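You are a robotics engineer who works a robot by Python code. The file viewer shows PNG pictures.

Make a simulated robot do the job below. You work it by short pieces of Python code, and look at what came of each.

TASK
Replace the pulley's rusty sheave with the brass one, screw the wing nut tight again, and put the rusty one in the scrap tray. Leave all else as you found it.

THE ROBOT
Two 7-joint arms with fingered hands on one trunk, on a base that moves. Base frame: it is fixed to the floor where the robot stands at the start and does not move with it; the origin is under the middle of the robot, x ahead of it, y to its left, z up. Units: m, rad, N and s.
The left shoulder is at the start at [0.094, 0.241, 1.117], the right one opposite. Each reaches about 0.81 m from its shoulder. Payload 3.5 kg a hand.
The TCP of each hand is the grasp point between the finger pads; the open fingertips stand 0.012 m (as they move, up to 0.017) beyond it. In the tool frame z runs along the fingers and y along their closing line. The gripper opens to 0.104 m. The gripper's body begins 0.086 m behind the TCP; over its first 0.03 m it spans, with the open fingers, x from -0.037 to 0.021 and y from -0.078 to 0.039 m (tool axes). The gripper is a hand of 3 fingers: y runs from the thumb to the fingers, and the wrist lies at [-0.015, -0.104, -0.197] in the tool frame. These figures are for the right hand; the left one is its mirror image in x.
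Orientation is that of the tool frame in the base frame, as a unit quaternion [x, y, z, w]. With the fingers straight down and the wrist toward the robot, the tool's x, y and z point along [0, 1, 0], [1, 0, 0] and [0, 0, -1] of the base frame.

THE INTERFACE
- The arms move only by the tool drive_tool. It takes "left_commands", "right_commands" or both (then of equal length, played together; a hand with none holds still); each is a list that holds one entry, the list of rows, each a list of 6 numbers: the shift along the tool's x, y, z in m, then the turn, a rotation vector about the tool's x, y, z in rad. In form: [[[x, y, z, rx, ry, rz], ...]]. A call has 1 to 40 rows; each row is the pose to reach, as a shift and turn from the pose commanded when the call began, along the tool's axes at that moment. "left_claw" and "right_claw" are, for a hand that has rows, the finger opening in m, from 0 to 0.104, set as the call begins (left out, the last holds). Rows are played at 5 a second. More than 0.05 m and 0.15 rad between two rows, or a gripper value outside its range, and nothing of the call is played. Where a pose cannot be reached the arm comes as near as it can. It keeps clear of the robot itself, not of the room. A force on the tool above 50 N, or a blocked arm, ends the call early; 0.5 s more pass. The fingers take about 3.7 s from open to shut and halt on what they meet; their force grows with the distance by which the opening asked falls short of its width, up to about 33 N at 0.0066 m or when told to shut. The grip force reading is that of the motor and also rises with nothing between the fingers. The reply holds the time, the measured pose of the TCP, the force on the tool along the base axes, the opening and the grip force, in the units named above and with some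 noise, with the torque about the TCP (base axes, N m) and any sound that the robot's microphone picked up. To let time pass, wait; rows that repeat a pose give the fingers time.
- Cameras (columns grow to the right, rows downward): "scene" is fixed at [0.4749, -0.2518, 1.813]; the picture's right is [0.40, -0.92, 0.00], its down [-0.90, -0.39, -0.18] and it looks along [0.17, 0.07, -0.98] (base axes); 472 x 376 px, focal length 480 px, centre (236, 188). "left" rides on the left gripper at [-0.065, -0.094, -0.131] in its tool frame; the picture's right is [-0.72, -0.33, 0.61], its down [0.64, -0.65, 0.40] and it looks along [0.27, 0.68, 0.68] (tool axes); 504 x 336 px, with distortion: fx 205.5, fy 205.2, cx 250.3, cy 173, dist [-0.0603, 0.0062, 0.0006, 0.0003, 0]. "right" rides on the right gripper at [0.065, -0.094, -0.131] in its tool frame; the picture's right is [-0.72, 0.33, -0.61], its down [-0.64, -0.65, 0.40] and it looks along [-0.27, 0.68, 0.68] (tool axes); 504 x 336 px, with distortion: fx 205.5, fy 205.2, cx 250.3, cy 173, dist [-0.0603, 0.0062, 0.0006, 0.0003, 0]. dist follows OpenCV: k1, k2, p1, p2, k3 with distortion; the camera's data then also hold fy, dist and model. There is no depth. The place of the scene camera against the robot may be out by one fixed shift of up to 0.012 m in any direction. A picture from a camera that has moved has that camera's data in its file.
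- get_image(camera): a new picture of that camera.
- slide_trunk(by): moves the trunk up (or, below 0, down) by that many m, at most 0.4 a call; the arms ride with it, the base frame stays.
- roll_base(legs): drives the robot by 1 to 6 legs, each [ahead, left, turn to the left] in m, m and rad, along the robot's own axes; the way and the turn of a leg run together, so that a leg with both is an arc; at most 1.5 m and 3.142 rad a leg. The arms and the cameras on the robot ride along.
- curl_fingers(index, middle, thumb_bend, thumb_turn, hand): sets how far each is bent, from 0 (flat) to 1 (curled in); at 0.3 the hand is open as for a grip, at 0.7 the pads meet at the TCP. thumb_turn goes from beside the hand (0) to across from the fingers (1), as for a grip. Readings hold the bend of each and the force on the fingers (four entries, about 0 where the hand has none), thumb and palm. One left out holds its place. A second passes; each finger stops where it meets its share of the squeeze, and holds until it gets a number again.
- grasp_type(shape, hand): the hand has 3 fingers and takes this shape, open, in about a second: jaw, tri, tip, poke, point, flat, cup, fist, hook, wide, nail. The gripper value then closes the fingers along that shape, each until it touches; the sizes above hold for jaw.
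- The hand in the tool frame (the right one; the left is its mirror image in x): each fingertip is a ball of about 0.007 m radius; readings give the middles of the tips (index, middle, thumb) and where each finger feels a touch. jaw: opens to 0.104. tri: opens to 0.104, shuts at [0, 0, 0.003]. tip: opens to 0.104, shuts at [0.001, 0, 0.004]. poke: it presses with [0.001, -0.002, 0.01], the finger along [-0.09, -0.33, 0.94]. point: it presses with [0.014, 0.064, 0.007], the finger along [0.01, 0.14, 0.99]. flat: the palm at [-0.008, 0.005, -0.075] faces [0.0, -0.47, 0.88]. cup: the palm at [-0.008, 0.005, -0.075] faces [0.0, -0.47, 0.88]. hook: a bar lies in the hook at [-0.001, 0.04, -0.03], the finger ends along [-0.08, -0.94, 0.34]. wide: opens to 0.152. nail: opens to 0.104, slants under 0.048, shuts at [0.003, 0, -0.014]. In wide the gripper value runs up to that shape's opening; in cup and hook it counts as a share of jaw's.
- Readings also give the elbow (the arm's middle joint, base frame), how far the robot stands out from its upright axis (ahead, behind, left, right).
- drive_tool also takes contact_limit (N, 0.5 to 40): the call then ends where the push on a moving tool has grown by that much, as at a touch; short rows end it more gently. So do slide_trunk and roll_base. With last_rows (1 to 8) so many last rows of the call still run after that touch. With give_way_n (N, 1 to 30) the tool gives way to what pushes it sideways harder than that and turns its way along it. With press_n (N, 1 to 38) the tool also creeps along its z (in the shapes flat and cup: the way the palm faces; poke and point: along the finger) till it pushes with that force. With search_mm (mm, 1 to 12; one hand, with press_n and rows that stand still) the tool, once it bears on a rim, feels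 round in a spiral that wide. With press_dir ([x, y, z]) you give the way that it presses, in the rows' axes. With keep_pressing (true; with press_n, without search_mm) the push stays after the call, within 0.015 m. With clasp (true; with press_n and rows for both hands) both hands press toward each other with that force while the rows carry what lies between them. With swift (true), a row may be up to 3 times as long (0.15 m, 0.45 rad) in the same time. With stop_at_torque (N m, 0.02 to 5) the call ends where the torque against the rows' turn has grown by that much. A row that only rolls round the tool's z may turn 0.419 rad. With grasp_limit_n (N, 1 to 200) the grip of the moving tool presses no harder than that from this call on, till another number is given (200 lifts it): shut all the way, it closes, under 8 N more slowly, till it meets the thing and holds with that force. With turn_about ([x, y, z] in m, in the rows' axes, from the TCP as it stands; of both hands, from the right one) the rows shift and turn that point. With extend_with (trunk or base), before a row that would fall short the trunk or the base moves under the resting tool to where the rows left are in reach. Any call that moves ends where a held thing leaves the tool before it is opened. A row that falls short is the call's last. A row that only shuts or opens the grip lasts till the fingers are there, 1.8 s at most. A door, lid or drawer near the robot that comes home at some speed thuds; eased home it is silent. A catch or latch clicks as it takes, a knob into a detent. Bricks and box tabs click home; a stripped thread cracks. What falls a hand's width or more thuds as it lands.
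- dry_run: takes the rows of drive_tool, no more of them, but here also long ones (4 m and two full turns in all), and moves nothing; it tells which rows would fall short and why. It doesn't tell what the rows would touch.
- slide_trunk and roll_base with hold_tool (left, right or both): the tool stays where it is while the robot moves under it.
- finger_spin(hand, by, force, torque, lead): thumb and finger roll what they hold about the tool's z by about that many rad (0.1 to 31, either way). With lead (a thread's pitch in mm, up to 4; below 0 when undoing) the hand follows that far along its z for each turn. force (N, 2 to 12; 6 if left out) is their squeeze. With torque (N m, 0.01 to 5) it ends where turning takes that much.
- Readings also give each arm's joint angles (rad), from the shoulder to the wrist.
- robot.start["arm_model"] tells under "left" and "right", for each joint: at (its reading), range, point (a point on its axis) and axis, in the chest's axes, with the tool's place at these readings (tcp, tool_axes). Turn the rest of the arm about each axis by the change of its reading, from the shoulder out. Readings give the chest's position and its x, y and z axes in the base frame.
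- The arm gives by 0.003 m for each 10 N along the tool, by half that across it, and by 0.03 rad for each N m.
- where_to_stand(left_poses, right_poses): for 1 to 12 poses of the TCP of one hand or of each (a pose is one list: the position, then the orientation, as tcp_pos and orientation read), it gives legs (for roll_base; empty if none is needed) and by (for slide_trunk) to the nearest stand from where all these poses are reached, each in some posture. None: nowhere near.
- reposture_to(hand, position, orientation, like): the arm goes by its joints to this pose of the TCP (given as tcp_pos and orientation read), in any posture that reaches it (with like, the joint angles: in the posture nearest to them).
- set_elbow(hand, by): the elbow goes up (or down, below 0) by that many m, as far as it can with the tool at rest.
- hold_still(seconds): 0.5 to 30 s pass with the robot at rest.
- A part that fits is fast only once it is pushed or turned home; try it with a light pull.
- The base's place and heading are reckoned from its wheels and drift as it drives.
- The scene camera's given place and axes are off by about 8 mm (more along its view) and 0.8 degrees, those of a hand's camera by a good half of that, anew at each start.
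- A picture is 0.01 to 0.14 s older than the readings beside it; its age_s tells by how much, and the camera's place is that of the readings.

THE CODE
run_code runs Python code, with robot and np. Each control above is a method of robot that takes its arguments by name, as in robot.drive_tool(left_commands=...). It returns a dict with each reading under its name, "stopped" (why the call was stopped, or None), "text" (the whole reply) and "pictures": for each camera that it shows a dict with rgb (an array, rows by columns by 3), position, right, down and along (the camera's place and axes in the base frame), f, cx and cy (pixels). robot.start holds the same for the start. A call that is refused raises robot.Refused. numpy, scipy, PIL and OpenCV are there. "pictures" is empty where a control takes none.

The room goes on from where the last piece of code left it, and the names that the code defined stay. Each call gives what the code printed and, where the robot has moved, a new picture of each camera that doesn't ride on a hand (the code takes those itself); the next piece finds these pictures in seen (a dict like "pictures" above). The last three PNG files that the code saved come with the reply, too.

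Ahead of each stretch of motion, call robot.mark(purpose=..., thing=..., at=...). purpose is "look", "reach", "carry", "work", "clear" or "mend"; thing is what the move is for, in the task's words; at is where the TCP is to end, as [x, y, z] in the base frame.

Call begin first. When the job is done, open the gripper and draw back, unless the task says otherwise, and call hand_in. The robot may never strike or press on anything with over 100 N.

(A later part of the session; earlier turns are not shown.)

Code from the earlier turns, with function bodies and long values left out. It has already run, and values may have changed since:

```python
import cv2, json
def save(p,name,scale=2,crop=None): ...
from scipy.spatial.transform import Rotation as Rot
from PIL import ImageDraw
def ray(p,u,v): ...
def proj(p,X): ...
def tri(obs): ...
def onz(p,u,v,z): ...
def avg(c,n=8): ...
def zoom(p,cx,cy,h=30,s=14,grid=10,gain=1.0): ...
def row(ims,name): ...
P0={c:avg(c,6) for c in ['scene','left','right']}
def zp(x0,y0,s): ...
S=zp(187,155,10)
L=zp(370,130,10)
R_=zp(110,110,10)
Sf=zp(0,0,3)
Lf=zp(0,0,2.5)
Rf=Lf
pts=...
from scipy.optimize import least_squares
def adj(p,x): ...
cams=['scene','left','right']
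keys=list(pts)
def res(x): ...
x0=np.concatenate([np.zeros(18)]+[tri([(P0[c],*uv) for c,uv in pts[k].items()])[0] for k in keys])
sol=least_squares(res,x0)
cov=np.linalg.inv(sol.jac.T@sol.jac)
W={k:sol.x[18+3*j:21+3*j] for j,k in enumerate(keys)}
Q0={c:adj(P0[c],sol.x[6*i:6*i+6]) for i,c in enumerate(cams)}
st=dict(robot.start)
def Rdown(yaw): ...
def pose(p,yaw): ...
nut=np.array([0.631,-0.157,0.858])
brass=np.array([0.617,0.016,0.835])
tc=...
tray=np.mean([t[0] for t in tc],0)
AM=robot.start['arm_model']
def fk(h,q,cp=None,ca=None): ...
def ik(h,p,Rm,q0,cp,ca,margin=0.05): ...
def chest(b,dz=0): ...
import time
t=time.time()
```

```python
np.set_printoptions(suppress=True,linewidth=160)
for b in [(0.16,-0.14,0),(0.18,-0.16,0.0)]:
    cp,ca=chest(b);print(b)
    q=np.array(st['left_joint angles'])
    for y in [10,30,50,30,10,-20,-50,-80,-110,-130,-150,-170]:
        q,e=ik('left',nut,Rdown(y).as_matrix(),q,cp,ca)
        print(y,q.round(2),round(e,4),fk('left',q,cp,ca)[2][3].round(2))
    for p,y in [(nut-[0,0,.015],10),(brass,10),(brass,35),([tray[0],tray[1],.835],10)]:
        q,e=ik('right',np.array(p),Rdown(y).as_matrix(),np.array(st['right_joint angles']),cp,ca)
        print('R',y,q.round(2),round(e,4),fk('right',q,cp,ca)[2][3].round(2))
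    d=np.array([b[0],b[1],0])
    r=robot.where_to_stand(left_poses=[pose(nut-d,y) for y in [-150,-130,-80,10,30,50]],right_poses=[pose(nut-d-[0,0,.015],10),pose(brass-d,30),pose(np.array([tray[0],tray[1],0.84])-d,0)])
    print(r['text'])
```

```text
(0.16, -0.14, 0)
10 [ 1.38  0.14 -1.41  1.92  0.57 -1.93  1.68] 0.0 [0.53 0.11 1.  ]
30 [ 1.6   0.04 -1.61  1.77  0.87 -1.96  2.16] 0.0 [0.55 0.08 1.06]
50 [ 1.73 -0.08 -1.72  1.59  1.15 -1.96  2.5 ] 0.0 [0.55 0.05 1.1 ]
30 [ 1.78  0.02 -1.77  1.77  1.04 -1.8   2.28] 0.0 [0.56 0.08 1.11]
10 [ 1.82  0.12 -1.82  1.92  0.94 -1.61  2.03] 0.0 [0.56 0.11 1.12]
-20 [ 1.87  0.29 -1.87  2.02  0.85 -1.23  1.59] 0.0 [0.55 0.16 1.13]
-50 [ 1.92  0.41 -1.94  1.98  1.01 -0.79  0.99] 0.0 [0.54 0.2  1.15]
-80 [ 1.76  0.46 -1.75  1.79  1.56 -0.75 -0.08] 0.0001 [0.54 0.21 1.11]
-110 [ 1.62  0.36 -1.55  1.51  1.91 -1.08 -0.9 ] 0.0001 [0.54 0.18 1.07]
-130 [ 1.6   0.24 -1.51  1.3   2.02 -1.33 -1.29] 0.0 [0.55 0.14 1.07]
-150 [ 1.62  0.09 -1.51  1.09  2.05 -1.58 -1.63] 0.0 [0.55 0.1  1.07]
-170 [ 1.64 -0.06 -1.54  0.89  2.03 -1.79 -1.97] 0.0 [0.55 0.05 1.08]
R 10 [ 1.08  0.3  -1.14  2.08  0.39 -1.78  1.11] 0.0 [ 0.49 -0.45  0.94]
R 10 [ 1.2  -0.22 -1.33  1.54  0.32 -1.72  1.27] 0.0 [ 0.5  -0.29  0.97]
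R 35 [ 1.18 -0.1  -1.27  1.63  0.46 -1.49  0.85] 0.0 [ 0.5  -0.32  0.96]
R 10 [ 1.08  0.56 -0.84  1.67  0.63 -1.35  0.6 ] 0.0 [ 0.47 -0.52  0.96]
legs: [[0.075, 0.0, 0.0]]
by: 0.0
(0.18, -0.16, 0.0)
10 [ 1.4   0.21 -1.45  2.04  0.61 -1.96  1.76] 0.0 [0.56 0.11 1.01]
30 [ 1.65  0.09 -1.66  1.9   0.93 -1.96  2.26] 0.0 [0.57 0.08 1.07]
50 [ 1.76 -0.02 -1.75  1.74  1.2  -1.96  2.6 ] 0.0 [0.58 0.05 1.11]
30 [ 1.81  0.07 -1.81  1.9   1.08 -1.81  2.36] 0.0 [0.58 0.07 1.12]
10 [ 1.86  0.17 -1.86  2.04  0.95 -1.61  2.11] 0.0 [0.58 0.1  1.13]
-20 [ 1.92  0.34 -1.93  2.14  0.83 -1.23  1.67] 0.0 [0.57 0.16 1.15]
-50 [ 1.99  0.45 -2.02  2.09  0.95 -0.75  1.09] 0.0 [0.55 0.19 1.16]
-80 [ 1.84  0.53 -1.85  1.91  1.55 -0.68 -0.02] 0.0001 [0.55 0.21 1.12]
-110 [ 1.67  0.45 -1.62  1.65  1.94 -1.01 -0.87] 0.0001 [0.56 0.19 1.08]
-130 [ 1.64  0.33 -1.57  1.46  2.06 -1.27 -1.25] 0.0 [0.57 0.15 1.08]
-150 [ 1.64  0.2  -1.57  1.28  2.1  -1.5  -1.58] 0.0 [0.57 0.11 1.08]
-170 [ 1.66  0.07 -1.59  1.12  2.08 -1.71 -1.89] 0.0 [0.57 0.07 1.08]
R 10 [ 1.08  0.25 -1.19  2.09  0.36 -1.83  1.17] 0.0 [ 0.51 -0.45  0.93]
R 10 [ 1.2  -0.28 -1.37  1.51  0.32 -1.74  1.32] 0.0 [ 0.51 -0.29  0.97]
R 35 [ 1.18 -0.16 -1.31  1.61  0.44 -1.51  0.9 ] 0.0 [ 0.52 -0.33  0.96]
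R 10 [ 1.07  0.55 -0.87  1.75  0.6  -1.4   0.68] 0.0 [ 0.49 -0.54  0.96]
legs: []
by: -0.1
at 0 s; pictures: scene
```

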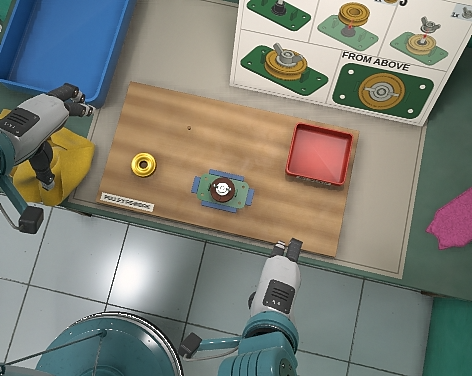

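```python
for b in [(0.20,-0.14),(0.20,-0.16),(0.21,-0.15),(0.22,-0.15)]:
    d=np.array([b[0],b[1],0])
    r=robot.where_to_stand(left_poses=[pose(nut-d,y) for y in [-172,-130,-80,10,20]],right_poses=[pose(nut-d-[0,0,.015],10),pose(brass-d,35),pose(np.array([tray[0],tray[1],0.84])-d,10)])
    print(b,r['text'].replace('\n',' '))
def upd(r):
    for k,v in r.items():
        if k not in('pictures',): st[k]=v
    return r
def cur(h): return np.array(st[h+'_tcp_pos'],float),Rot.from_quat(st[h+'_orientation'])
def yawof(R):
    y=R.as_matrix()[:,1];return np.degrees(np.arctan2(y[1],y[0]))
def show(h):
    p,R=cur(h)
    print(h,'t',st['t'],'p',p.round(4),'yaw %.1f'%yawof(R),'z',R.as_matrix()[:2,2].round(3),'F',st[h+'_contact_force'],'M',st[h+'_moment'],'gap',st[h+'_finger_gap'],'grip',st[h+'_grip_force'],'ff',st[h+'_finger forces'],'stop',st['stopped'])
def rows_from(p0,R0,poses):
    return [[float(v) for v in np.concatenate([R0.inv().apply(p-p0),(R0.inv()*R).as_rotvec()])] for p,R in poses]
def ease(n,a=0.25):
    t=np.arange(1,n+1)/n;v=1/(1-a)
    return np.where(t<a,v*t*t/(2*a),np.where(t>1-a,1-v*(1-t)**2/(2*a),v*(t-a/2)))
def path(p0,R0,via,yaw,step=0.035,rstep=0.14,yaw0=None,nmin=3):
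    # smooth Bezier-like path through control points, turning on the way
    from scipy.interpolate import BSpline
    C=np.array([p0]+[np.array(v,float) for v in via]);k=min(2,len(C)-1)
    kn=np.concatenate([np.zeros(k),np.linspace(0,1,len(C)-k+1),np.ones(k)])
    D=BSpline(kn,C,k)(np.linspace(0,1,400));s=np.concatenate([[0],np.cumsum(np.linalg.norm(np.diff(D,axis=0),axis=1))])+np.linspace(0,1e-9,400)
    y0=yawof(R0) if yaw0 is None else yaw0
    tilt=(R0*Rdown(y0).inv()).as_rotvec()
    n=max(nmin,int(np.ceil(max(s[-1]/step,np.radians(abs(yaw-y0))/rstep)/0.75)))
    return [(np.array([np.interp(u*s[-1],s,D[:,i]) for i in range(3)]),Rot.from_rotvec(tilt*(1-u))*Rdown(y0+u*(yaw-y0))) for u in ease(n)]
CMD={}
def base(h): return CMD[h] if CMD.get(h) is not None else cur(h)
def play(h,poses,claw=None,**kw):
    p0,R0=base(h);a={h+'_commands':[rows_from(p0,R0,poses)]}
    if claw is not None:a[h+'_claw']=claw
    r=upd(robot.drive_tool(**a,**kw))
    CMD[h]=poses[-1] if (r['stopped'] is None and not any(k in kw for k in['press_n','give_way_n'])) else None
    show(h);return r
def go(h,via,yaw,claw=None,step=0.035,yaw0=None,nmin=3,**kw):
    return play(h,path(*base(h),via,yaw,step=step,yaw0=yaw0,nmin=nmin),claw,**kw)
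```

```text
(0.2, -0.14) legs: [[0.075, 0.0, 0.0]] by: 0.0
(0.2, -0.16) legs: [] by: -0.1
(0.21, -0.15) legs: [] by: -0.1
(0.22, -0.15) legs: [] by: -0.1
at 0 s; pictures: scene
```

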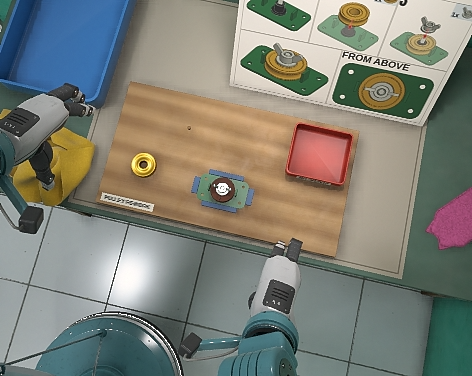

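```python
for b in [(0.20,-0.15),(0.21,-0.12)]:
    d=np.array([b[0],b[1],0]);print(b)
    for y in [-172,-160,-130,-80,10,20,35]:
        print('L',y,robot.where_to_stand(left_poses=[pose(nut-d,y)])['text'].replace('\n',' '))
    for n,p,y in [('sh',nut-[0,0,.015],10),('br',brass,10),('br',brass,35),('br',brass,55),('tr',np.array([tray[0],tray[1],0.84]),10)]:
        print('R',n,y,robot.where_to_stand(right_poses=[pose(p-d,y)])['text'].replace('\n',' '))
```

```text
(0.2, -0.15)
L -172 legs: [[0.075, 0.0, 0.0]] by: 0.0
L -160 legs: [] by: -0.1
L -130 legs: [] by: 0.0
L -80 legs: [] by: 0.0
L 10 legs: [] by: 0.0
L 20 legs: [] by: 0.0
L 35 legs: [] by: 0.0
R sh 10 legs: [] by: 0.0
R br 10 legs: [] by: 0.0
R br 35 legs: [] by: 0.0
R br 55 legs: [] by: 0.0
R tr 10 legs: [] by: 0.0
(0.21, -0.12)
L -172 legs: [[0.075, 0.0, 0.0]] by: 0.0
L -160 legs: [] by: -0.1
L -130 legs: [] by: 0.0
L -80 legs: [] by: 0.0
L 10 legs: [] by: 0.0
L 20 legs: [] by: 0.0
L 35 legs: [] by: 0.0
R sh 10 legs: [] by: 0.0
R br 10 legs: [] by: 0.0
R br 35 legs: [] by: 0.0
R br 55 legs: [] by: 0.0
R tr 10 legs: [] by: 0.0
at 0 s; pictures: scene
```

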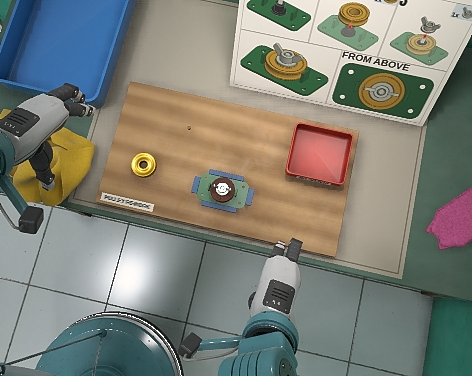

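```python
robot.mark(purpose='reach',thing='wing nut',at=[0.746,-0.123,1.164])
r=upd(robot.roll_base(legs=[[0.20,-0.16,0.0]]));print(r['text'])
P1={c:avg(c,6) for c in ['scene','left','right']};S1=dict(st)
save(P1['left'],'l.png',2.5);save(P1['right'],'r.png',2.5)
```

```text
t: 2.1
left_tcp_pos: [0.7483, -0.1245, 1.1628]
left_orientation: [0.707, 0.707, 0.0, 0.0]
left_contact_force: [0.4, 0.3, 0.9]
left_moment: [0.01, -0.01, -0.02]
left_finger_gap: 0.1037
left_grip_force: 0.1
left_shape: jaw
left_bend: [0.3, 0.3, 0.3, 0.97]
left_finger forces: [0.1, 0.1, 0.0, 0.0, 0.0, 0.0]
left_fingertips: [[-0.0058, 0.0572, 0.0026], [0.0106, 0.0593, 0.0037], [-0.0007, -0.0584, 0.0014]]
left_joint angles: [1.96, 0.157, -0.951, 1.487, 1.014, -2.011, 1.056]
left_elbow: [0.5892, 0.1034, 1.19]
right_tcp_pos: [0.6832, -0.4567, 1.0734]
right_orientation: [0.707, 0.707, -0.001, 0.0]
right_contact_force: [-0.6, 0.1, -0.4]
right_moment: [0.0, 0.01, -0.04]
right_finger_gap: 0.1037
right_grip_force: 0.0
right_shape: jaw
right_bend: [0.3, 0.3, 0.3, 0.97]
right_finger forces: [0.0, 0.1, 0.0, 0.0, 0.0, 0.0]
right_fingertips: [[0.0053, 0.058, 0.0029], [-0.011, 0.0585, 0.0038], [-0.0002, -0.0586, 0.0022]]
right_joint angles: [1.361, 0.915, -0.415, 2.133, 1.159, -2.009, 0.77]
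right_elbow: [0.4839, -0.6363, 1.0639]
trunk travel left (down, up): [-0.215, 0.539]
robot x, y, heading: [0.1998, -0.1594, -0.002]
stands out: [0.624, 0.24, 0.335, 0.55]
chest position: [0.2749, -0.1616, 1.121]
chest axes: [[0.9786, 0.0003, -0.2058], [-0.0002, 1.0, 0.0002], [0.2058, -0.0002, 0.9786]]
at 2 s; pictures: scene, l.png, r.png
```

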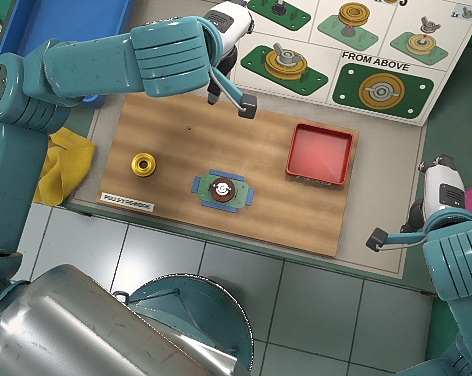

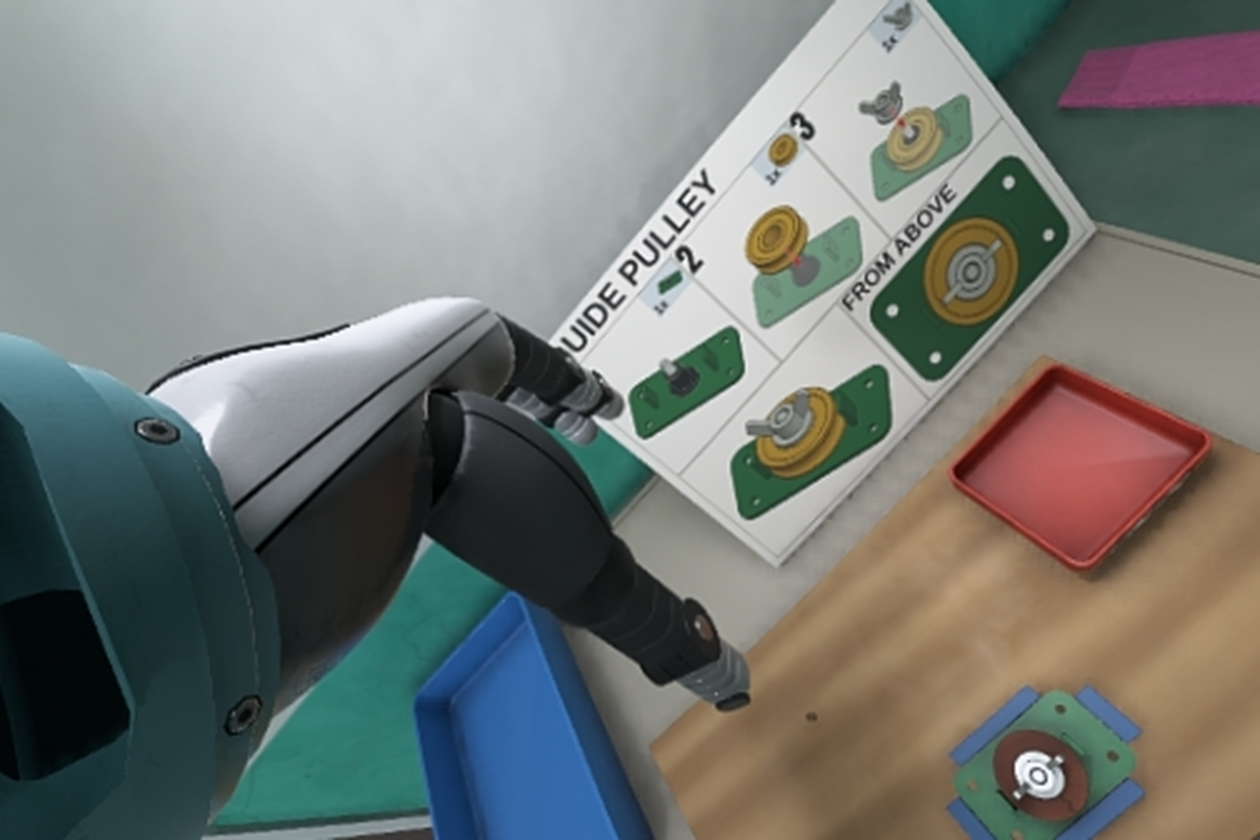

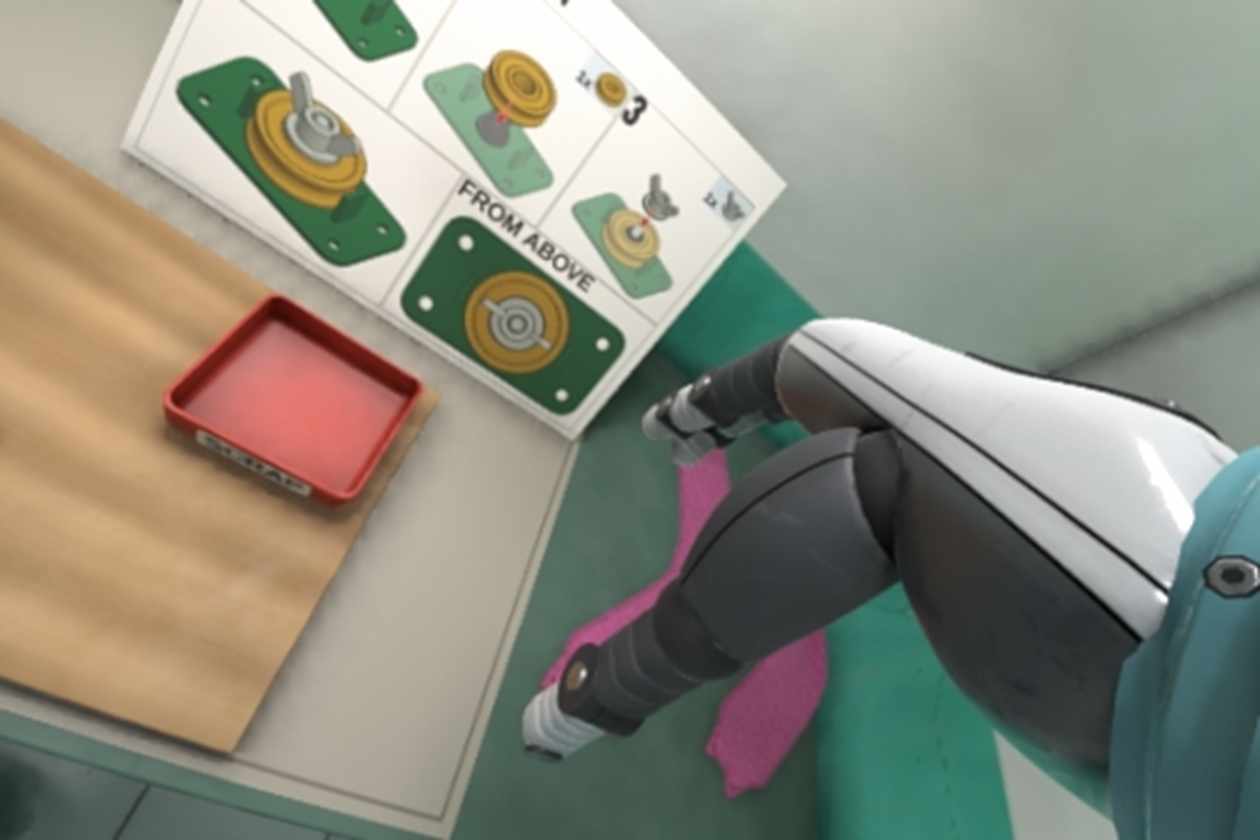

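```python
def dry(h,poses):
    r=robot.dry_run(**{h+'_commands':[rows_from(*base(h),poses)]});print(r['text'])
pp=path(*base('left'),[nut+[0,0,0.14],nut+[0,0,0.06]],9)
print(len(pp))
dry('left',pp+[(nut,Rdown(y)) for y in [9,25,40,55,30,0,-30,-60,-90,-120,-135,-150,-160,-171,-180]])
print(proj(P1['left'],[W[k] for k in['FL','FR','NL','NR','stud','knot']]))
for i in range(5):
    r=robot.get_image(camera='left');print(r['pictures']['left']['position'],r['pictures']['left']['along'],r.keys())
zoom(P1['left'],415,300,45,10).save('a.png')
```

```text
11
every row is in reach
left fingertips at the last pose, as now bent (base frame): [[0.573, -0.15, 0.856], [0.572, -0.167, 0.855], [0.69, -0.156, 0.857]]
[[390.49645603 317.33909705]
 [426.31941957 285.64660547]
 [409.110645   338.09928408]
 [447.76595413 305.39948242]
 [417.53428338 313.58677517]
 [324.98844763 288.44185905]]
[ 0.6547 -0.1892  1.295 ] [ 0.6824  0.2691 -0.6797] dict_keys(['stopped', 'text', 'taken', 'pictures'])
[ 0.6547 -0.1892  1.295 ] [ 0.6824  0.2691 -0.6797] dict_keys(['stopped', 'text', 'taken', 'pictures'])
[ 0.6547 -0.1892  1.295 ] [ 0.6824  0.2691 -0.6797] dict_keys(['stopped', 'text', 'taken', 'pictures'])
[ 0.6547 -0.1892  1.295 ] [ 0.6824  0.2691 -0.6797] dict_keys(['stopped', 'text', 'taken', 'pictures'])
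[ 0.6547 -0.1892  1.295 ] [ 0.6824  0.2691 -0.6797] dict_keys(['stopped', 'text', 'taken', 'pictures'])
at 2 s; pictures: scene, a.png
```

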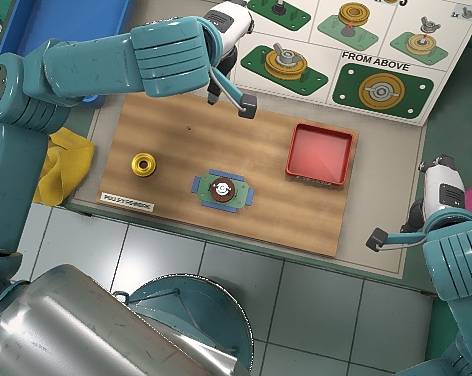

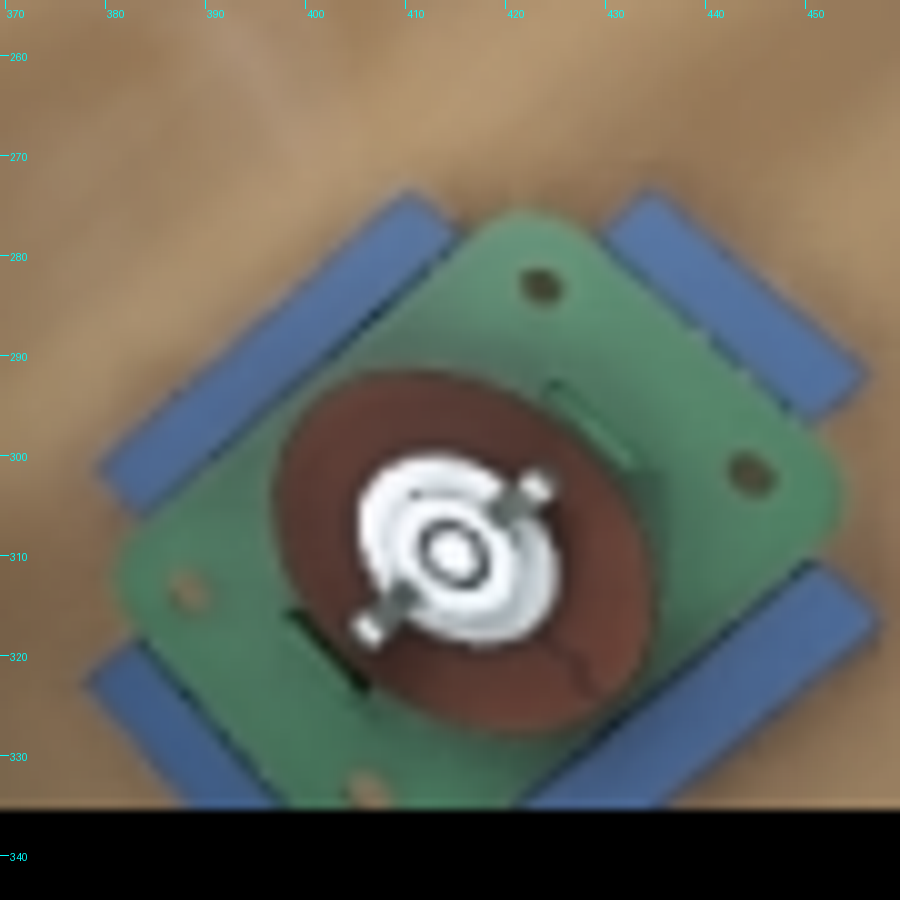

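```python
robot.mark(purpose='reach',thing='wing nut',at=[0.633,-0.157,0.858])
go('left',[[0.645,-0.155,1.04],[0.636,-0.157,0.945]],-100,claw=0.046)
P2=avg('left',6);S2=dict(st);print(st['left_joint angles'],st['left_fingertips'],st['left_elbow'])
save(P2,'l.png',2.5)
u=proj(P2,W['stud'])[0];print(u)
zoom(P2,u[0],u[1]+5,50,10).save('a.png')
```

```text
left t 6.0 p [ 0.6362 -0.1568  0.946 ] yaw -99.9 z [0.002 0.002] F [0.3, -1.0, -0.1] M [0.01, 0.02, 0.0] gap 0.0472 grip 0.0 ff [0.0, 0.0, 0.1, 0.0, 0.0, 0.0] stop None
[1.414, 0.417, -1.031, 1.836, 1.602, -1.429, -0.428] [[-0.0068, 0.0299, 0.0041], [0.0113, 0.0288, 0.0041], [-0.0004, -0.0307, 0.0028]] [0.5677, 0.1802, 1.0274]
[302.00223243 230.24211021]
at 6 s; pictures: scene, l.png, a.png
```

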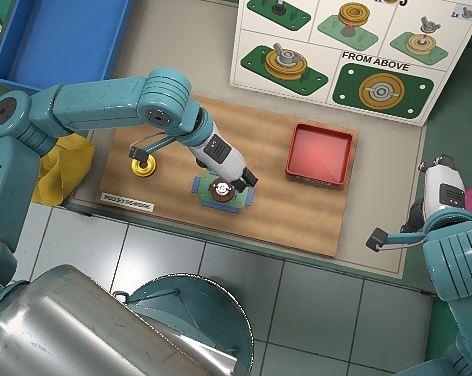

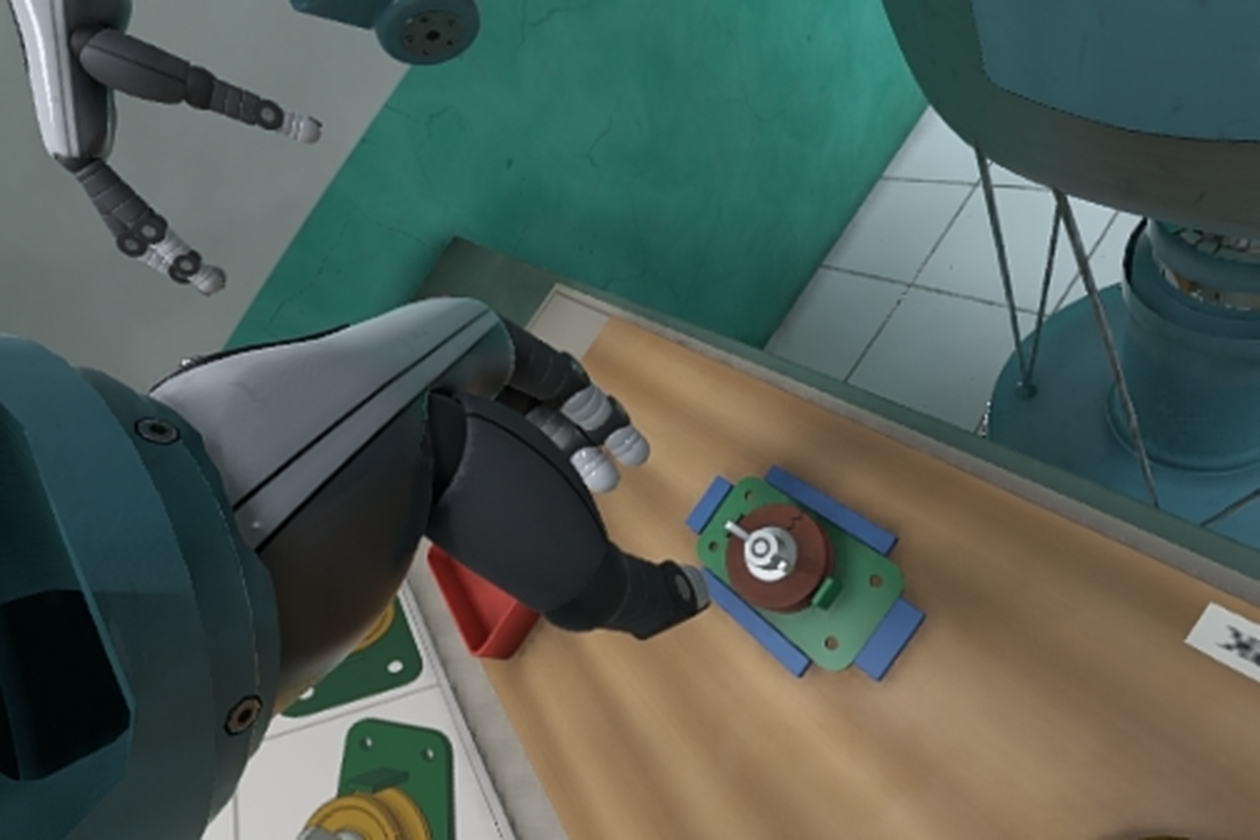

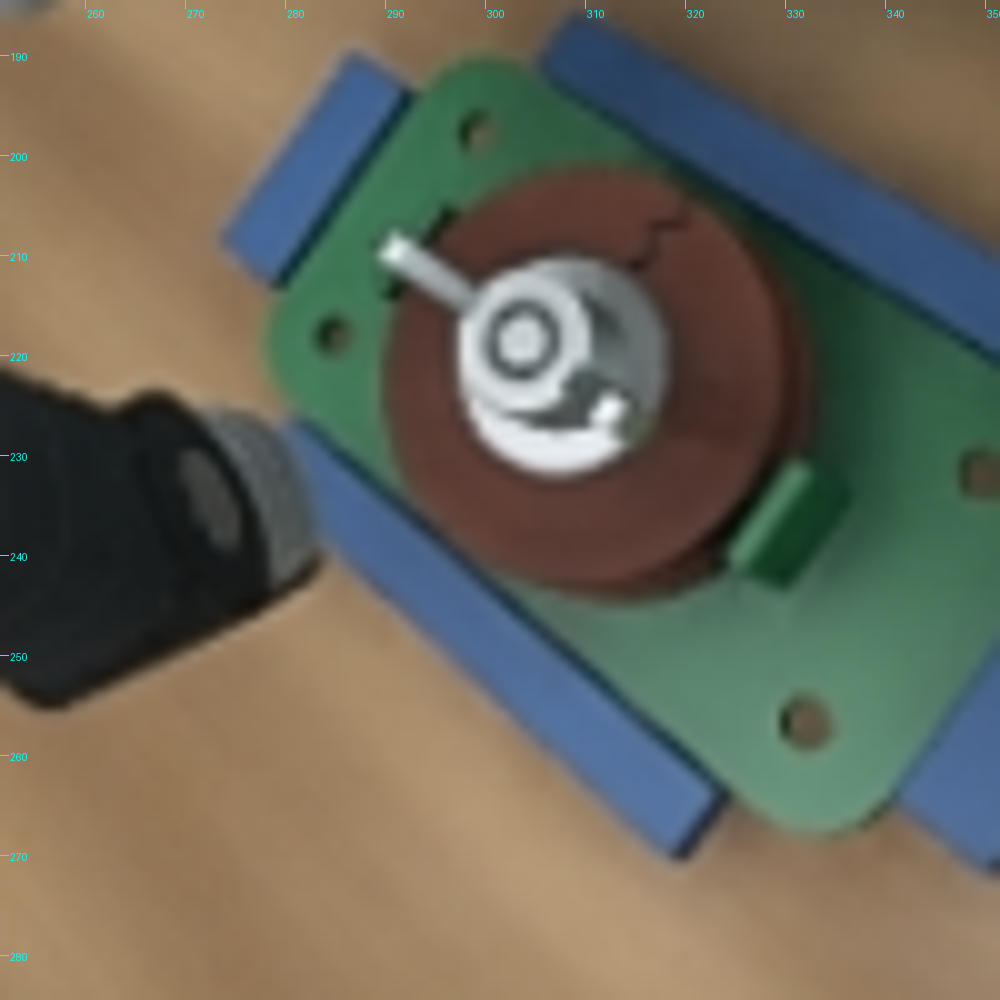

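```python
views=[]  # (camera, picture, before_drive, obs)
for c in cams: views.append((c,P0[c],True,{k:o[c] for k,o in pts.items() if c in o}))
Z=zp(370,255,10)
views.append(('left',P1['left'],False,dict(FL=Z(188,593),FR=Z(541,286),NR=Z(751,475),NL=Z(367,793),stud=Z(453,555),wl=Z(369,630),wr=Z(537,489),knot=Lf(811,716),c1=Lf(892,310),c2=Lf(935,358),c3=Lf(1008,182),card=Lf(779,567),bFL=Lf(650,746))))
views.append(('right',P1['right'],False,dict(c1=Lf(465,242),c2=Lf(425,302),c3=Lf(602,344),card=Lf(121,148),bNR=Lf(233,752))))
Z=zp(252,185,10)
views.append(('left',P2,False,dict(NR=Z(479,131),FR=Z(333,336),NL=Z(984,475),FL=Z(805,722),stud=Z(522,342),wr=Z(394,250),wl=Z(609,409),c2=Lf(395,666),bNR=Lf(610,319))))
def fixcam(p,x,dr=None,nz=None):
    q=dict(p);M=np.array([p['right'],p['down'],p['along']]).T
    pos=p['position']+M@x[:3];M=M@cv2.Rodrigues(np.array(x[3:6],float))[0]
    if nz is not None: pos=pos+nz[:3];M=cv2.Rodrigues(np.array(nz[3:]))[0]@M
    if dr is not None:
        Rz=cv2.Rodrigues(np.array([0,0,dr[2]]))[0];c=np.array([0.2,-0.16,0]);pos=Rz@(pos-c)+c+[dr[0],dr[1],0];M=Rz@M
    q['position']=pos;q['right'],q['down'],q['along']=M.T
    return q
def bundle(pr=('FL','FR','NL','NR','stud','wl','wr','brass','knot')):
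    global W,CAL,DR
    ks=list(W);nv=len(views);o=21+6*nv
    def res(x):
        r=[x[0:3]/0.008,x[3:6]/0.009,x[6:9]/0.003,x[9:12]/0.006,x[12:15]/0.003,x[15:18]/0.006,x[18:20]/0.01,[x[20]/0.015]]
        for i,(c,p,b,ob) in enumerate(views):
            j=cams.index(c);nz=x[21+6*i:27+6*i]
            q=fixcam(p,x[6*j:6*j+6],x[18:21] if b else None,nz)
            r+=[nz[:3]/0.0005,nz[3:]/0.0012]
            X=np.array([x[o+3*ks.index(k):o+3+3*ks.index(k)] for k in ob])
            sg=np.array([0.7 if k[0]=='b' or k=='card' else 0.3 for k in ob])[:,None]
            r.append(((proj(q,X)-np.array(list(ob.values())))/sg).ravel())
        return np.concatenate(r)
    s=least_squares(res,np.concatenate([np.zeros(o)]+[W[k] for k in ks]),x_scale=0.001)
    sd=np.sqrt(np.diag(np.linalg.inv(s.jac.T@s.jac)))
    CAL={c:s.x[6*j:6*j+6] for j,c in enumerate(cams)};DR=s.x[18:21]
    print('cost',s.cost,len(s.fun)-len(s.x),'drift',DR.round(4));print({c:v.round(4) for c,v in CAL.items()})
    W={k:s.x[o+3*j:o+3+3*j] for j,k in enumerate(ks)}
    for j,k in enumerate(ks):
        if k in pr:print(k,W[k].round(4),sd[o+3*j:o+3+3*j].round(4))
bundle()
d=W['wl']-W['wr'];print('wing',np.degrees(np.arctan2(d[1],d[0])),np.linalg.norm(d))
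```

```text
cost 26.991586460871446 98 drift [-0.0028 -0.0009  0.001 ]
{'scene': array([-0.0018,  0.003 ,  0.005 ,  0.001 ,  0.0021,  0.0088]), 'left': array([-0.0022,  0.0052, -0.0075, -0.005 ,  0.0098, -0.001 ]), 'right': array([-0.0021, -0.0012,  0.004 ,  0.0057,  0.0016, -0.0028])}
FL [ 0.6343 -0.1143  0.83  ] [0.0007 0.0009 0.0036]
FR [ 0.648  -0.1921  0.8304] [0.0008 0.0012 0.0034]
NL [ 0.6005 -0.1202  0.8296] [0.0008 0.0009 0.0036]
NR [ 0.6138 -0.1979  0.83  ] [0.0009 0.0012 0.0033]
stud [ 0.6242 -0.156   0.8604] [0.0008 0.001  0.0032]
wl [ 0.6214 -0.1398  0.8671] [0.0007 0.001  0.0032]
wr [ 0.6269 -0.1721  0.8675] [0.0008 0.0011 0.0031]
brass [0.6094 0.0157 0.8401] [0.0016 0.0015 0.0046]
knot [ 0.7223 -0.0361  0.8271] [0.0009 0.0009 0.0038]
wing 99.75502966270176 0.03272688515738136
at 6 s; pictures: none, as the robot has not moved
```

```python
robot.mark(purpose='reach',thing='wing nut',at=[0.624,-0.155,0.860])
go('left',[[0.624,-0.1545,0.888]],-170.2)
P3=avg('left',6);S3=dict(st);print(st['left_joint angles'],st['left_fingertips'],st['left_elbow'])
save(P3,'l.png',2.5)
def cal(p,c): return fixcam(p,CAL[c],DR if c=='scene' else None)
def tips(h): p,R=cur(h);return p+R.apply(st[h+'_fingertips'])
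def ov(p,c,X,cx,cy,h=50,s=10,gain=1.0,curves=[]):
    im=zoom(p,cx,cy,h,s,gain=gain);d=ImageDraw.Draw(im);x0,y0=int(cx-h),int(cy-h);q=cal(p,c)
    if len(X):
        for u in (proj(q,X)-[x0-.5,y0-.5])*s: d.ellipse([u[0]-3,u[1]-3,u[0]+3,u[1]+3],outline='red')
    for C in curves:
        d.line([tuple(u) for u in (proj(q,C)-[x0-.5,y0-.5])*s],fill='magenta')
    print('origin',x0,y0,s);return im
ov(P3,'left',np.vstack([[W[k] for k in['FL','FR','NL','NR','stud','wl','wr']],tips('left')]),285,220,60,9).save('a.png')
```

```text
left t 8.8 p [ 0.6238 -0.1542  0.8892] yaw -170.0 z [-0.001 -0.004] F [-0.6, -0.2, -0.3] M [-0.02, -0.01, 0.01] gap 0.0472 grip 0.1 ff [0.0, 0.1, 0.0, 0.1, 0.0, 0.0] stop None
[1.592, 0.138, -1.398, 1.321, 2.0, -1.789, -1.707] [[-0.0068, 0.0299, 0.0041], [0.0113, 0.0288, 0.0041], [-0.0004, -0.0307, 0.0028]] [0.5925, 0.0939, 1.0651]
origin 225 160 9
at 9 s; pictures: scene, l.png, a.png
```

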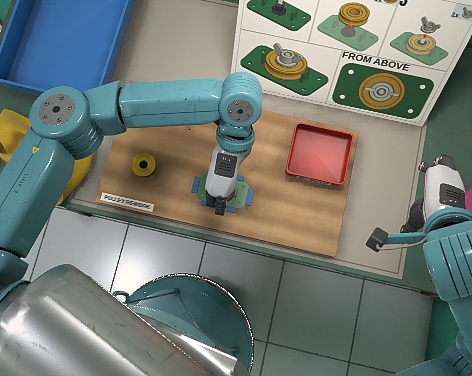

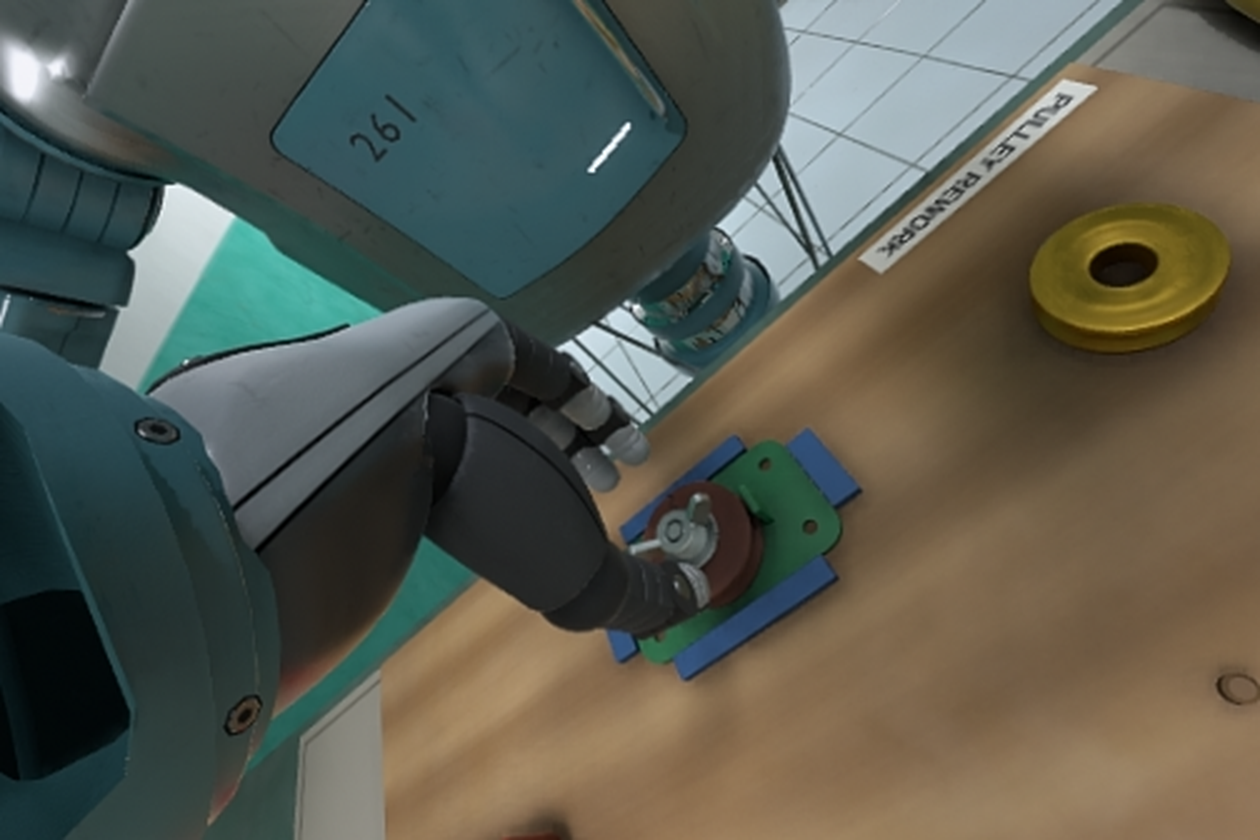

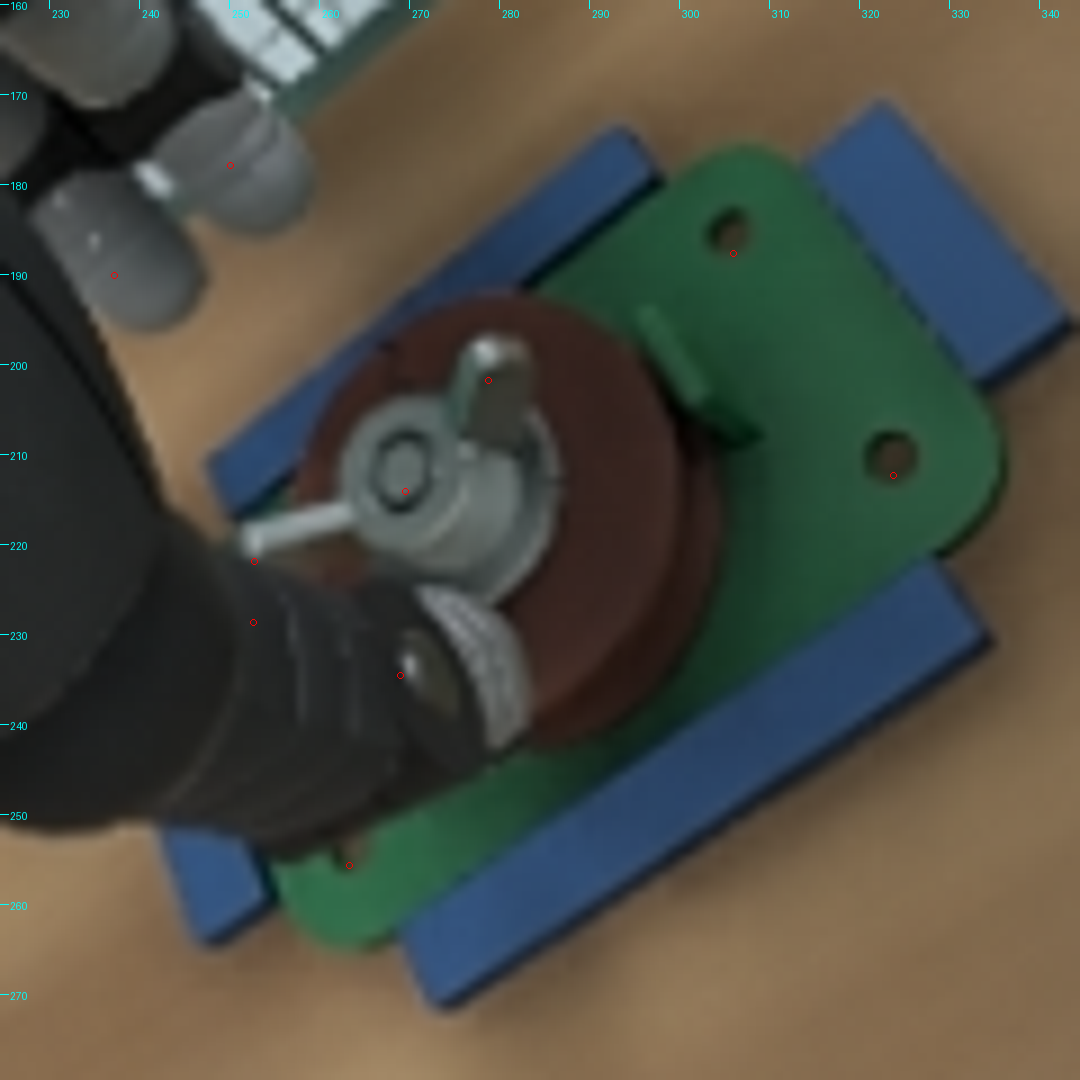

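```python
Z=zp(225,160,9)
views.append(('left',P3,False,dict(NL=Z(729,230),FL=Z(891,457),stud=Z(402,471),wr=Z(251,541),wl=Z(486,352),knot=Lf(1238,688),brass=Lf(1124,264))))
T=tips('left')
known=[(len(views)-1,T[0],Z(254,178)),(len(views)-1,T[1],Z(145,271))]
def bundle(pr=('FL','FR','NL','NR','stud','wl','wr','brass','knot'),zfix={}):
    global W,CAL,DR
    ks=list(W);nv=len(views);o=21+6*nv
    def res(x):
        r=[x[0:3]/0.008,x[3:6]/0.009,x[6:9]/0.003,x[9:12]/0.006,x[12:15]/0.003,x[15:18]/0.006,x[18:20]/0.01,[x[20]/0.015]]
        for i,(c,p,b,ob) in enumerate(views):
            j=cams.index(c);nz=x[21+6*i:27+6*i]
            q=fixcam(p,x[6*j:6*j+6],x[18:21] if b else None,nz)
            r+=[nz[:3]/0.0005,nz[3:]/0.0012]
            X=np.array([x[o+3*ks.index(k):o+3+3*ks.index(k)] for k in ob])
            sg=np.array([0.7 if k[0]=='b' or k=='card' else 0.3 for k in ob])[:,None]
            r.append(((proj(q,X)-np.array(list(ob.values())))/sg).ravel())
            for ii,X,uv in known:
                if ii==i:r.append((proj(q,X)[0]-uv)/1.0)
        for k,(z,s) in zfix.items(): r.append([(x[o+3*ks.index(k)+2]-z)/s])
        return np.concatenate(r)
    s=least_squares(res,np.concatenate([np.zeros(o)]+[W[k] for k in ks]),x_scale=0.001)
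    sd=np.sqrt(np.diag(np.linalg.inv(s.jac.T@s.jac)))
    CAL={c:s.x[6*j:6*j+6] for j,c in enumerate(cams)};DR=s.x[18:21]
    print('cost',s.cost,len(s.fun)-len(s.x),'drift',DR.round(4));print({c:v.round(4) for c,v in CAL.items()})
    W={k:s.x[o+3*j:o+3+3*j] for j,k in enumerate(ks)}
    for j,k in enumerate(ks):
        if k in pr:print(k,W[k].round(4),sd[o+3*j:o+3+3*j].round(4))
kk=known;known=[];bundle();known=kk;bundle()
d=W['wl']-W['wr'];print('wing',np.degrees(np.arctan2(d[1],d[0])),np.linalg.norm(d))
def circ(c,r,z):
    a=np.linspace(0,2*np.pi,60);return np.stack([c[0]+r*np.cos(a),c[1]+r*np.sin(a),np.full(60,z)],1)
s_=W['stud'];zt=s_[2]
cv=[circ(s_,0.008,zt-0.0005),circ(s_,0.0125,zt-0.010),circ(s_,0.025,zt-0.013),circ(s_,0.025,zt-0.025)]
row([ov(P3,'left',tips('left'),275,212,40,10,1.5,cv),ov(P2,'left',[],308,222,40,10,1.3,cv)],'a.png')
```

```text
cost 31.19624604691789 112 drift [-0.0014 -0.0011  0.0004]
{'scene': array([-0.0029,  0.0027,  0.0072,  0.0004,  0.0009,  0.0097]), 'left': array([-0.0021,  0.0059, -0.0079, -0.0044,  0.0083,  0.0006]), 'right': array([-0.003 , -0.0019,  0.0031,  0.0066,  0.0006, -0.0006])}
FL [ 0.6343 -0.1135  0.8324] [0.0005 0.0005 0.0026]
FR [ 0.6477 -0.1907  0.833 ] [0.0006 0.0006 0.0026]
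NL [ 0.6006 -0.1191  0.8327] [0.0005 0.0005 0.0026]
NR [ 0.6137 -0.1963  0.8325] [0.0006 0.0006 0.0026]
stud [ 0.6241 -0.1548  0.8627] [0.0005 0.0005 0.0025]
wl [ 0.6211 -0.1385  0.8698] [0.0005 0.0005 0.0025]
wr [ 0.6267 -0.1708  0.8698] [0.0005 0.0005 0.0025]
brass [0.61   0.0168 0.8428] [0.0009 0.0009 0.0027]
knot [ 0.7213 -0.0358  0.8309] [0.0007 0.0007 0.0029]
cost 33.67926003396376 116 drift [-0.0013 -0.0015  0.0004]
{'scene': array([-0.0033,  0.0026,  0.0052,  0.0012,  0.0009,  0.009 ]), 'left': array([-0.0042,  0.0044, -0.0101, -0.0051,  0.008 ,  0.0003]), 'right': array([-0.0015, -0.0031,  0.0012,  0.0081,  0.0007, -0.0003])}
FL [ 0.6343 -0.1136  0.8364] [0.0005 0.0004 0.0013]
FR [ 0.6477 -0.1906  0.837 ] [0.0006 0.0005 0.0014]
NL [ 0.6006 -0.1192  0.8367] [0.0005 0.0005 0.0012]
NR [ 0.6137 -0.1963  0.8365] [0.0006 0.0006 0.0014]
stud [ 0.6241 -0.1549  0.8665] [0.0005 0.0005 0.0012]
wl [ 0.6211 -0.1386  0.8736] [0.0005 0.0004 0.0011]
wr [ 0.6268 -0.1708  0.8737] [0.0005 0.0005 0.0011]
brass [0.6099 0.0164 0.8467] [0.0009 0.0009 0.0016]
knot [ 0.7211 -0.0361  0.835 ] [0.0006 0.0006 0.0017]
wing 99.94097321099926 0.032718107405751456
origin 235 172 10
origin 268 182 10
at 9 s; pictures: a.png
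```

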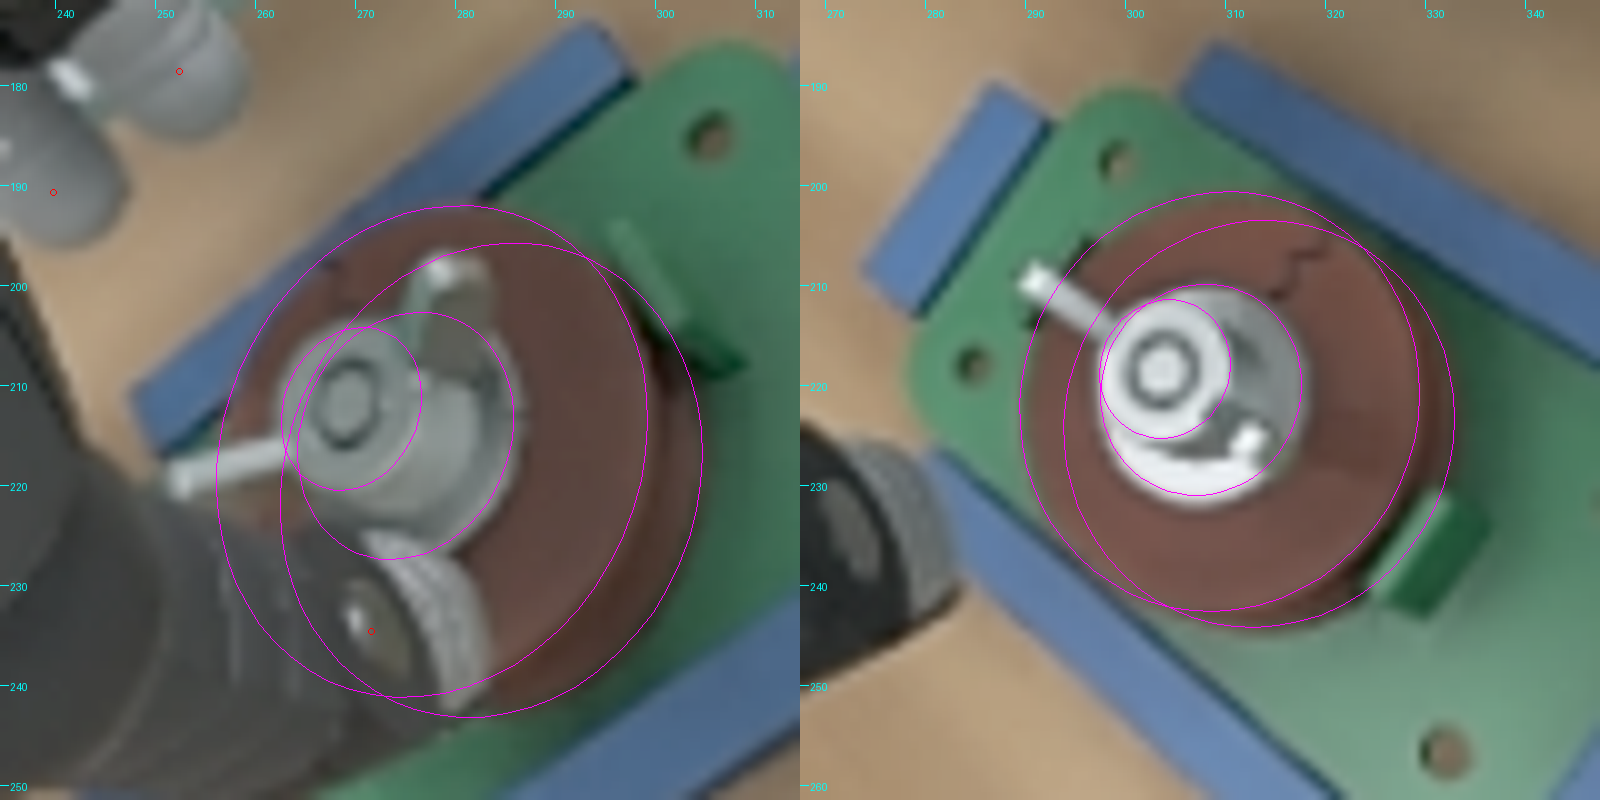

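```python
AX=np.array([0.6241,-0.1549,0.0]);OFF=np.array([0.0008,0,0])
def at(yaw,z): R=Rdown(yaw);return (AX+[0,0,z]-R.apply(OFF),R)
robot.mark(purpose='reach',thing='wing nut',at=[0.624,-0.154,0.862])
zs=[0.884,0.879,0.874,0.870,0.867]+list(np.arange(0.8655,0.850,-0.0012))
r=play('left',[at(-170,z) for z in zs],claw=0.029,contact_limit=3.0)
print(r['text'])
P4=avg('left',4)
ov(P4,'left',np.vstack([W['stud'],tips('left')]),262,210,45,10,1.5).save('a.png')
```

```text
left t 10.9 p [ 0.6237 -0.1535  0.8679] yaw -170.0 z [-0.001 -0.004] F [0.2, -0.3, 1.2] M [-0.03, 0.04, 0.0] gap 0.029 grip 0.1 ff [0.9, 0.1, 0.0, 0.1, 0.0, 0.0] stop stopped in row 8 (left hand): the force on the tool changed by as much as was asked; the commanded pose now lies on the row's line, as far along as the tool got
t: 10.9
left_tcp_pos: [0.6237, -0.1535, 0.8679]
left_orientation: [0.766, -0.643, 0.001, 0.002]
left_contact_force: [0.2, -0.3, 1.2]
left_moment: [-0.03, 0.04, 0.0]
left_finger_gap: 0.029
left_grip_force: 0.1
left_shape: jaw
left_bend: [0.59, 0.59, 0.59, 1.0]
left_finger forces: [0.9, 0.1, 0.0, 0.1, 0.0, 0.0]
left_fingertips: [[-0.006, 0.0208, 0.0036], [0.0111, 0.0223, 0.0033], [0.0001, -0.0228, 0.003]]
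left_touch: [[-0.0072, 0.0227, 0.0122], -, -]
left_joint angles: [1.564, 0.138, -1.433, 1.309, 1.977, -1.754, -1.74]
left_elbow: [0.5918, 0.096, 1.0558]
right_tcp_pos: [0.6833, -0.4569, 1.0737]
right_orientation: [0.707, 0.707, -0.001, 0.0]
right_contact_force: [-0.5, -0.9, 0.2]
right_moment: [-0.01, 0.01, -0.02]
right_finger_gap: 0.1037
right_grip_force: 0.1
right_shape: jaw
right_bend: [0.3, 0.3, 0.3, 0.97]
right_finger forces: [0.1, 0.0, 0.0, 0.1, 0.1, 0.0]
right_fingertips: [[0.0053, 0.058, 0.0029], [-0.011, 0.0585, 0.0038], [-0.0002, -0.0586, 0.0022]]
right_joint angles: [1.356, 0.915, -0.415, 2.135, 1.157, -2.007, 0.77]
right_elbow: [0.481, -0.6318, 1.0631]
left joints allow a turn about the tool's z of: [1.571, -4.189]
trunk travel left (down, up): [-0.216, 0.538]
robot x, y, heading: [0.2002, -0.1597, -0.002]
stands out: [0.587, 0.24, 0.319, 0.55]
chest position: [0.2741, -0.1611, 1.1228]
chest axes: [[0.9789, 0.0003, -0.2046], [-0.0003, 1.0, 0.0], [0.2046, 0.0001, 0.9789]]
stopped in row 8 (left hand): the force on the tool changed by as much as was asked; the commanded pose now lies on the row's line, as far along as the tool got
origin 217 165 10
at 11 s; pictures: scene, a.png
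```

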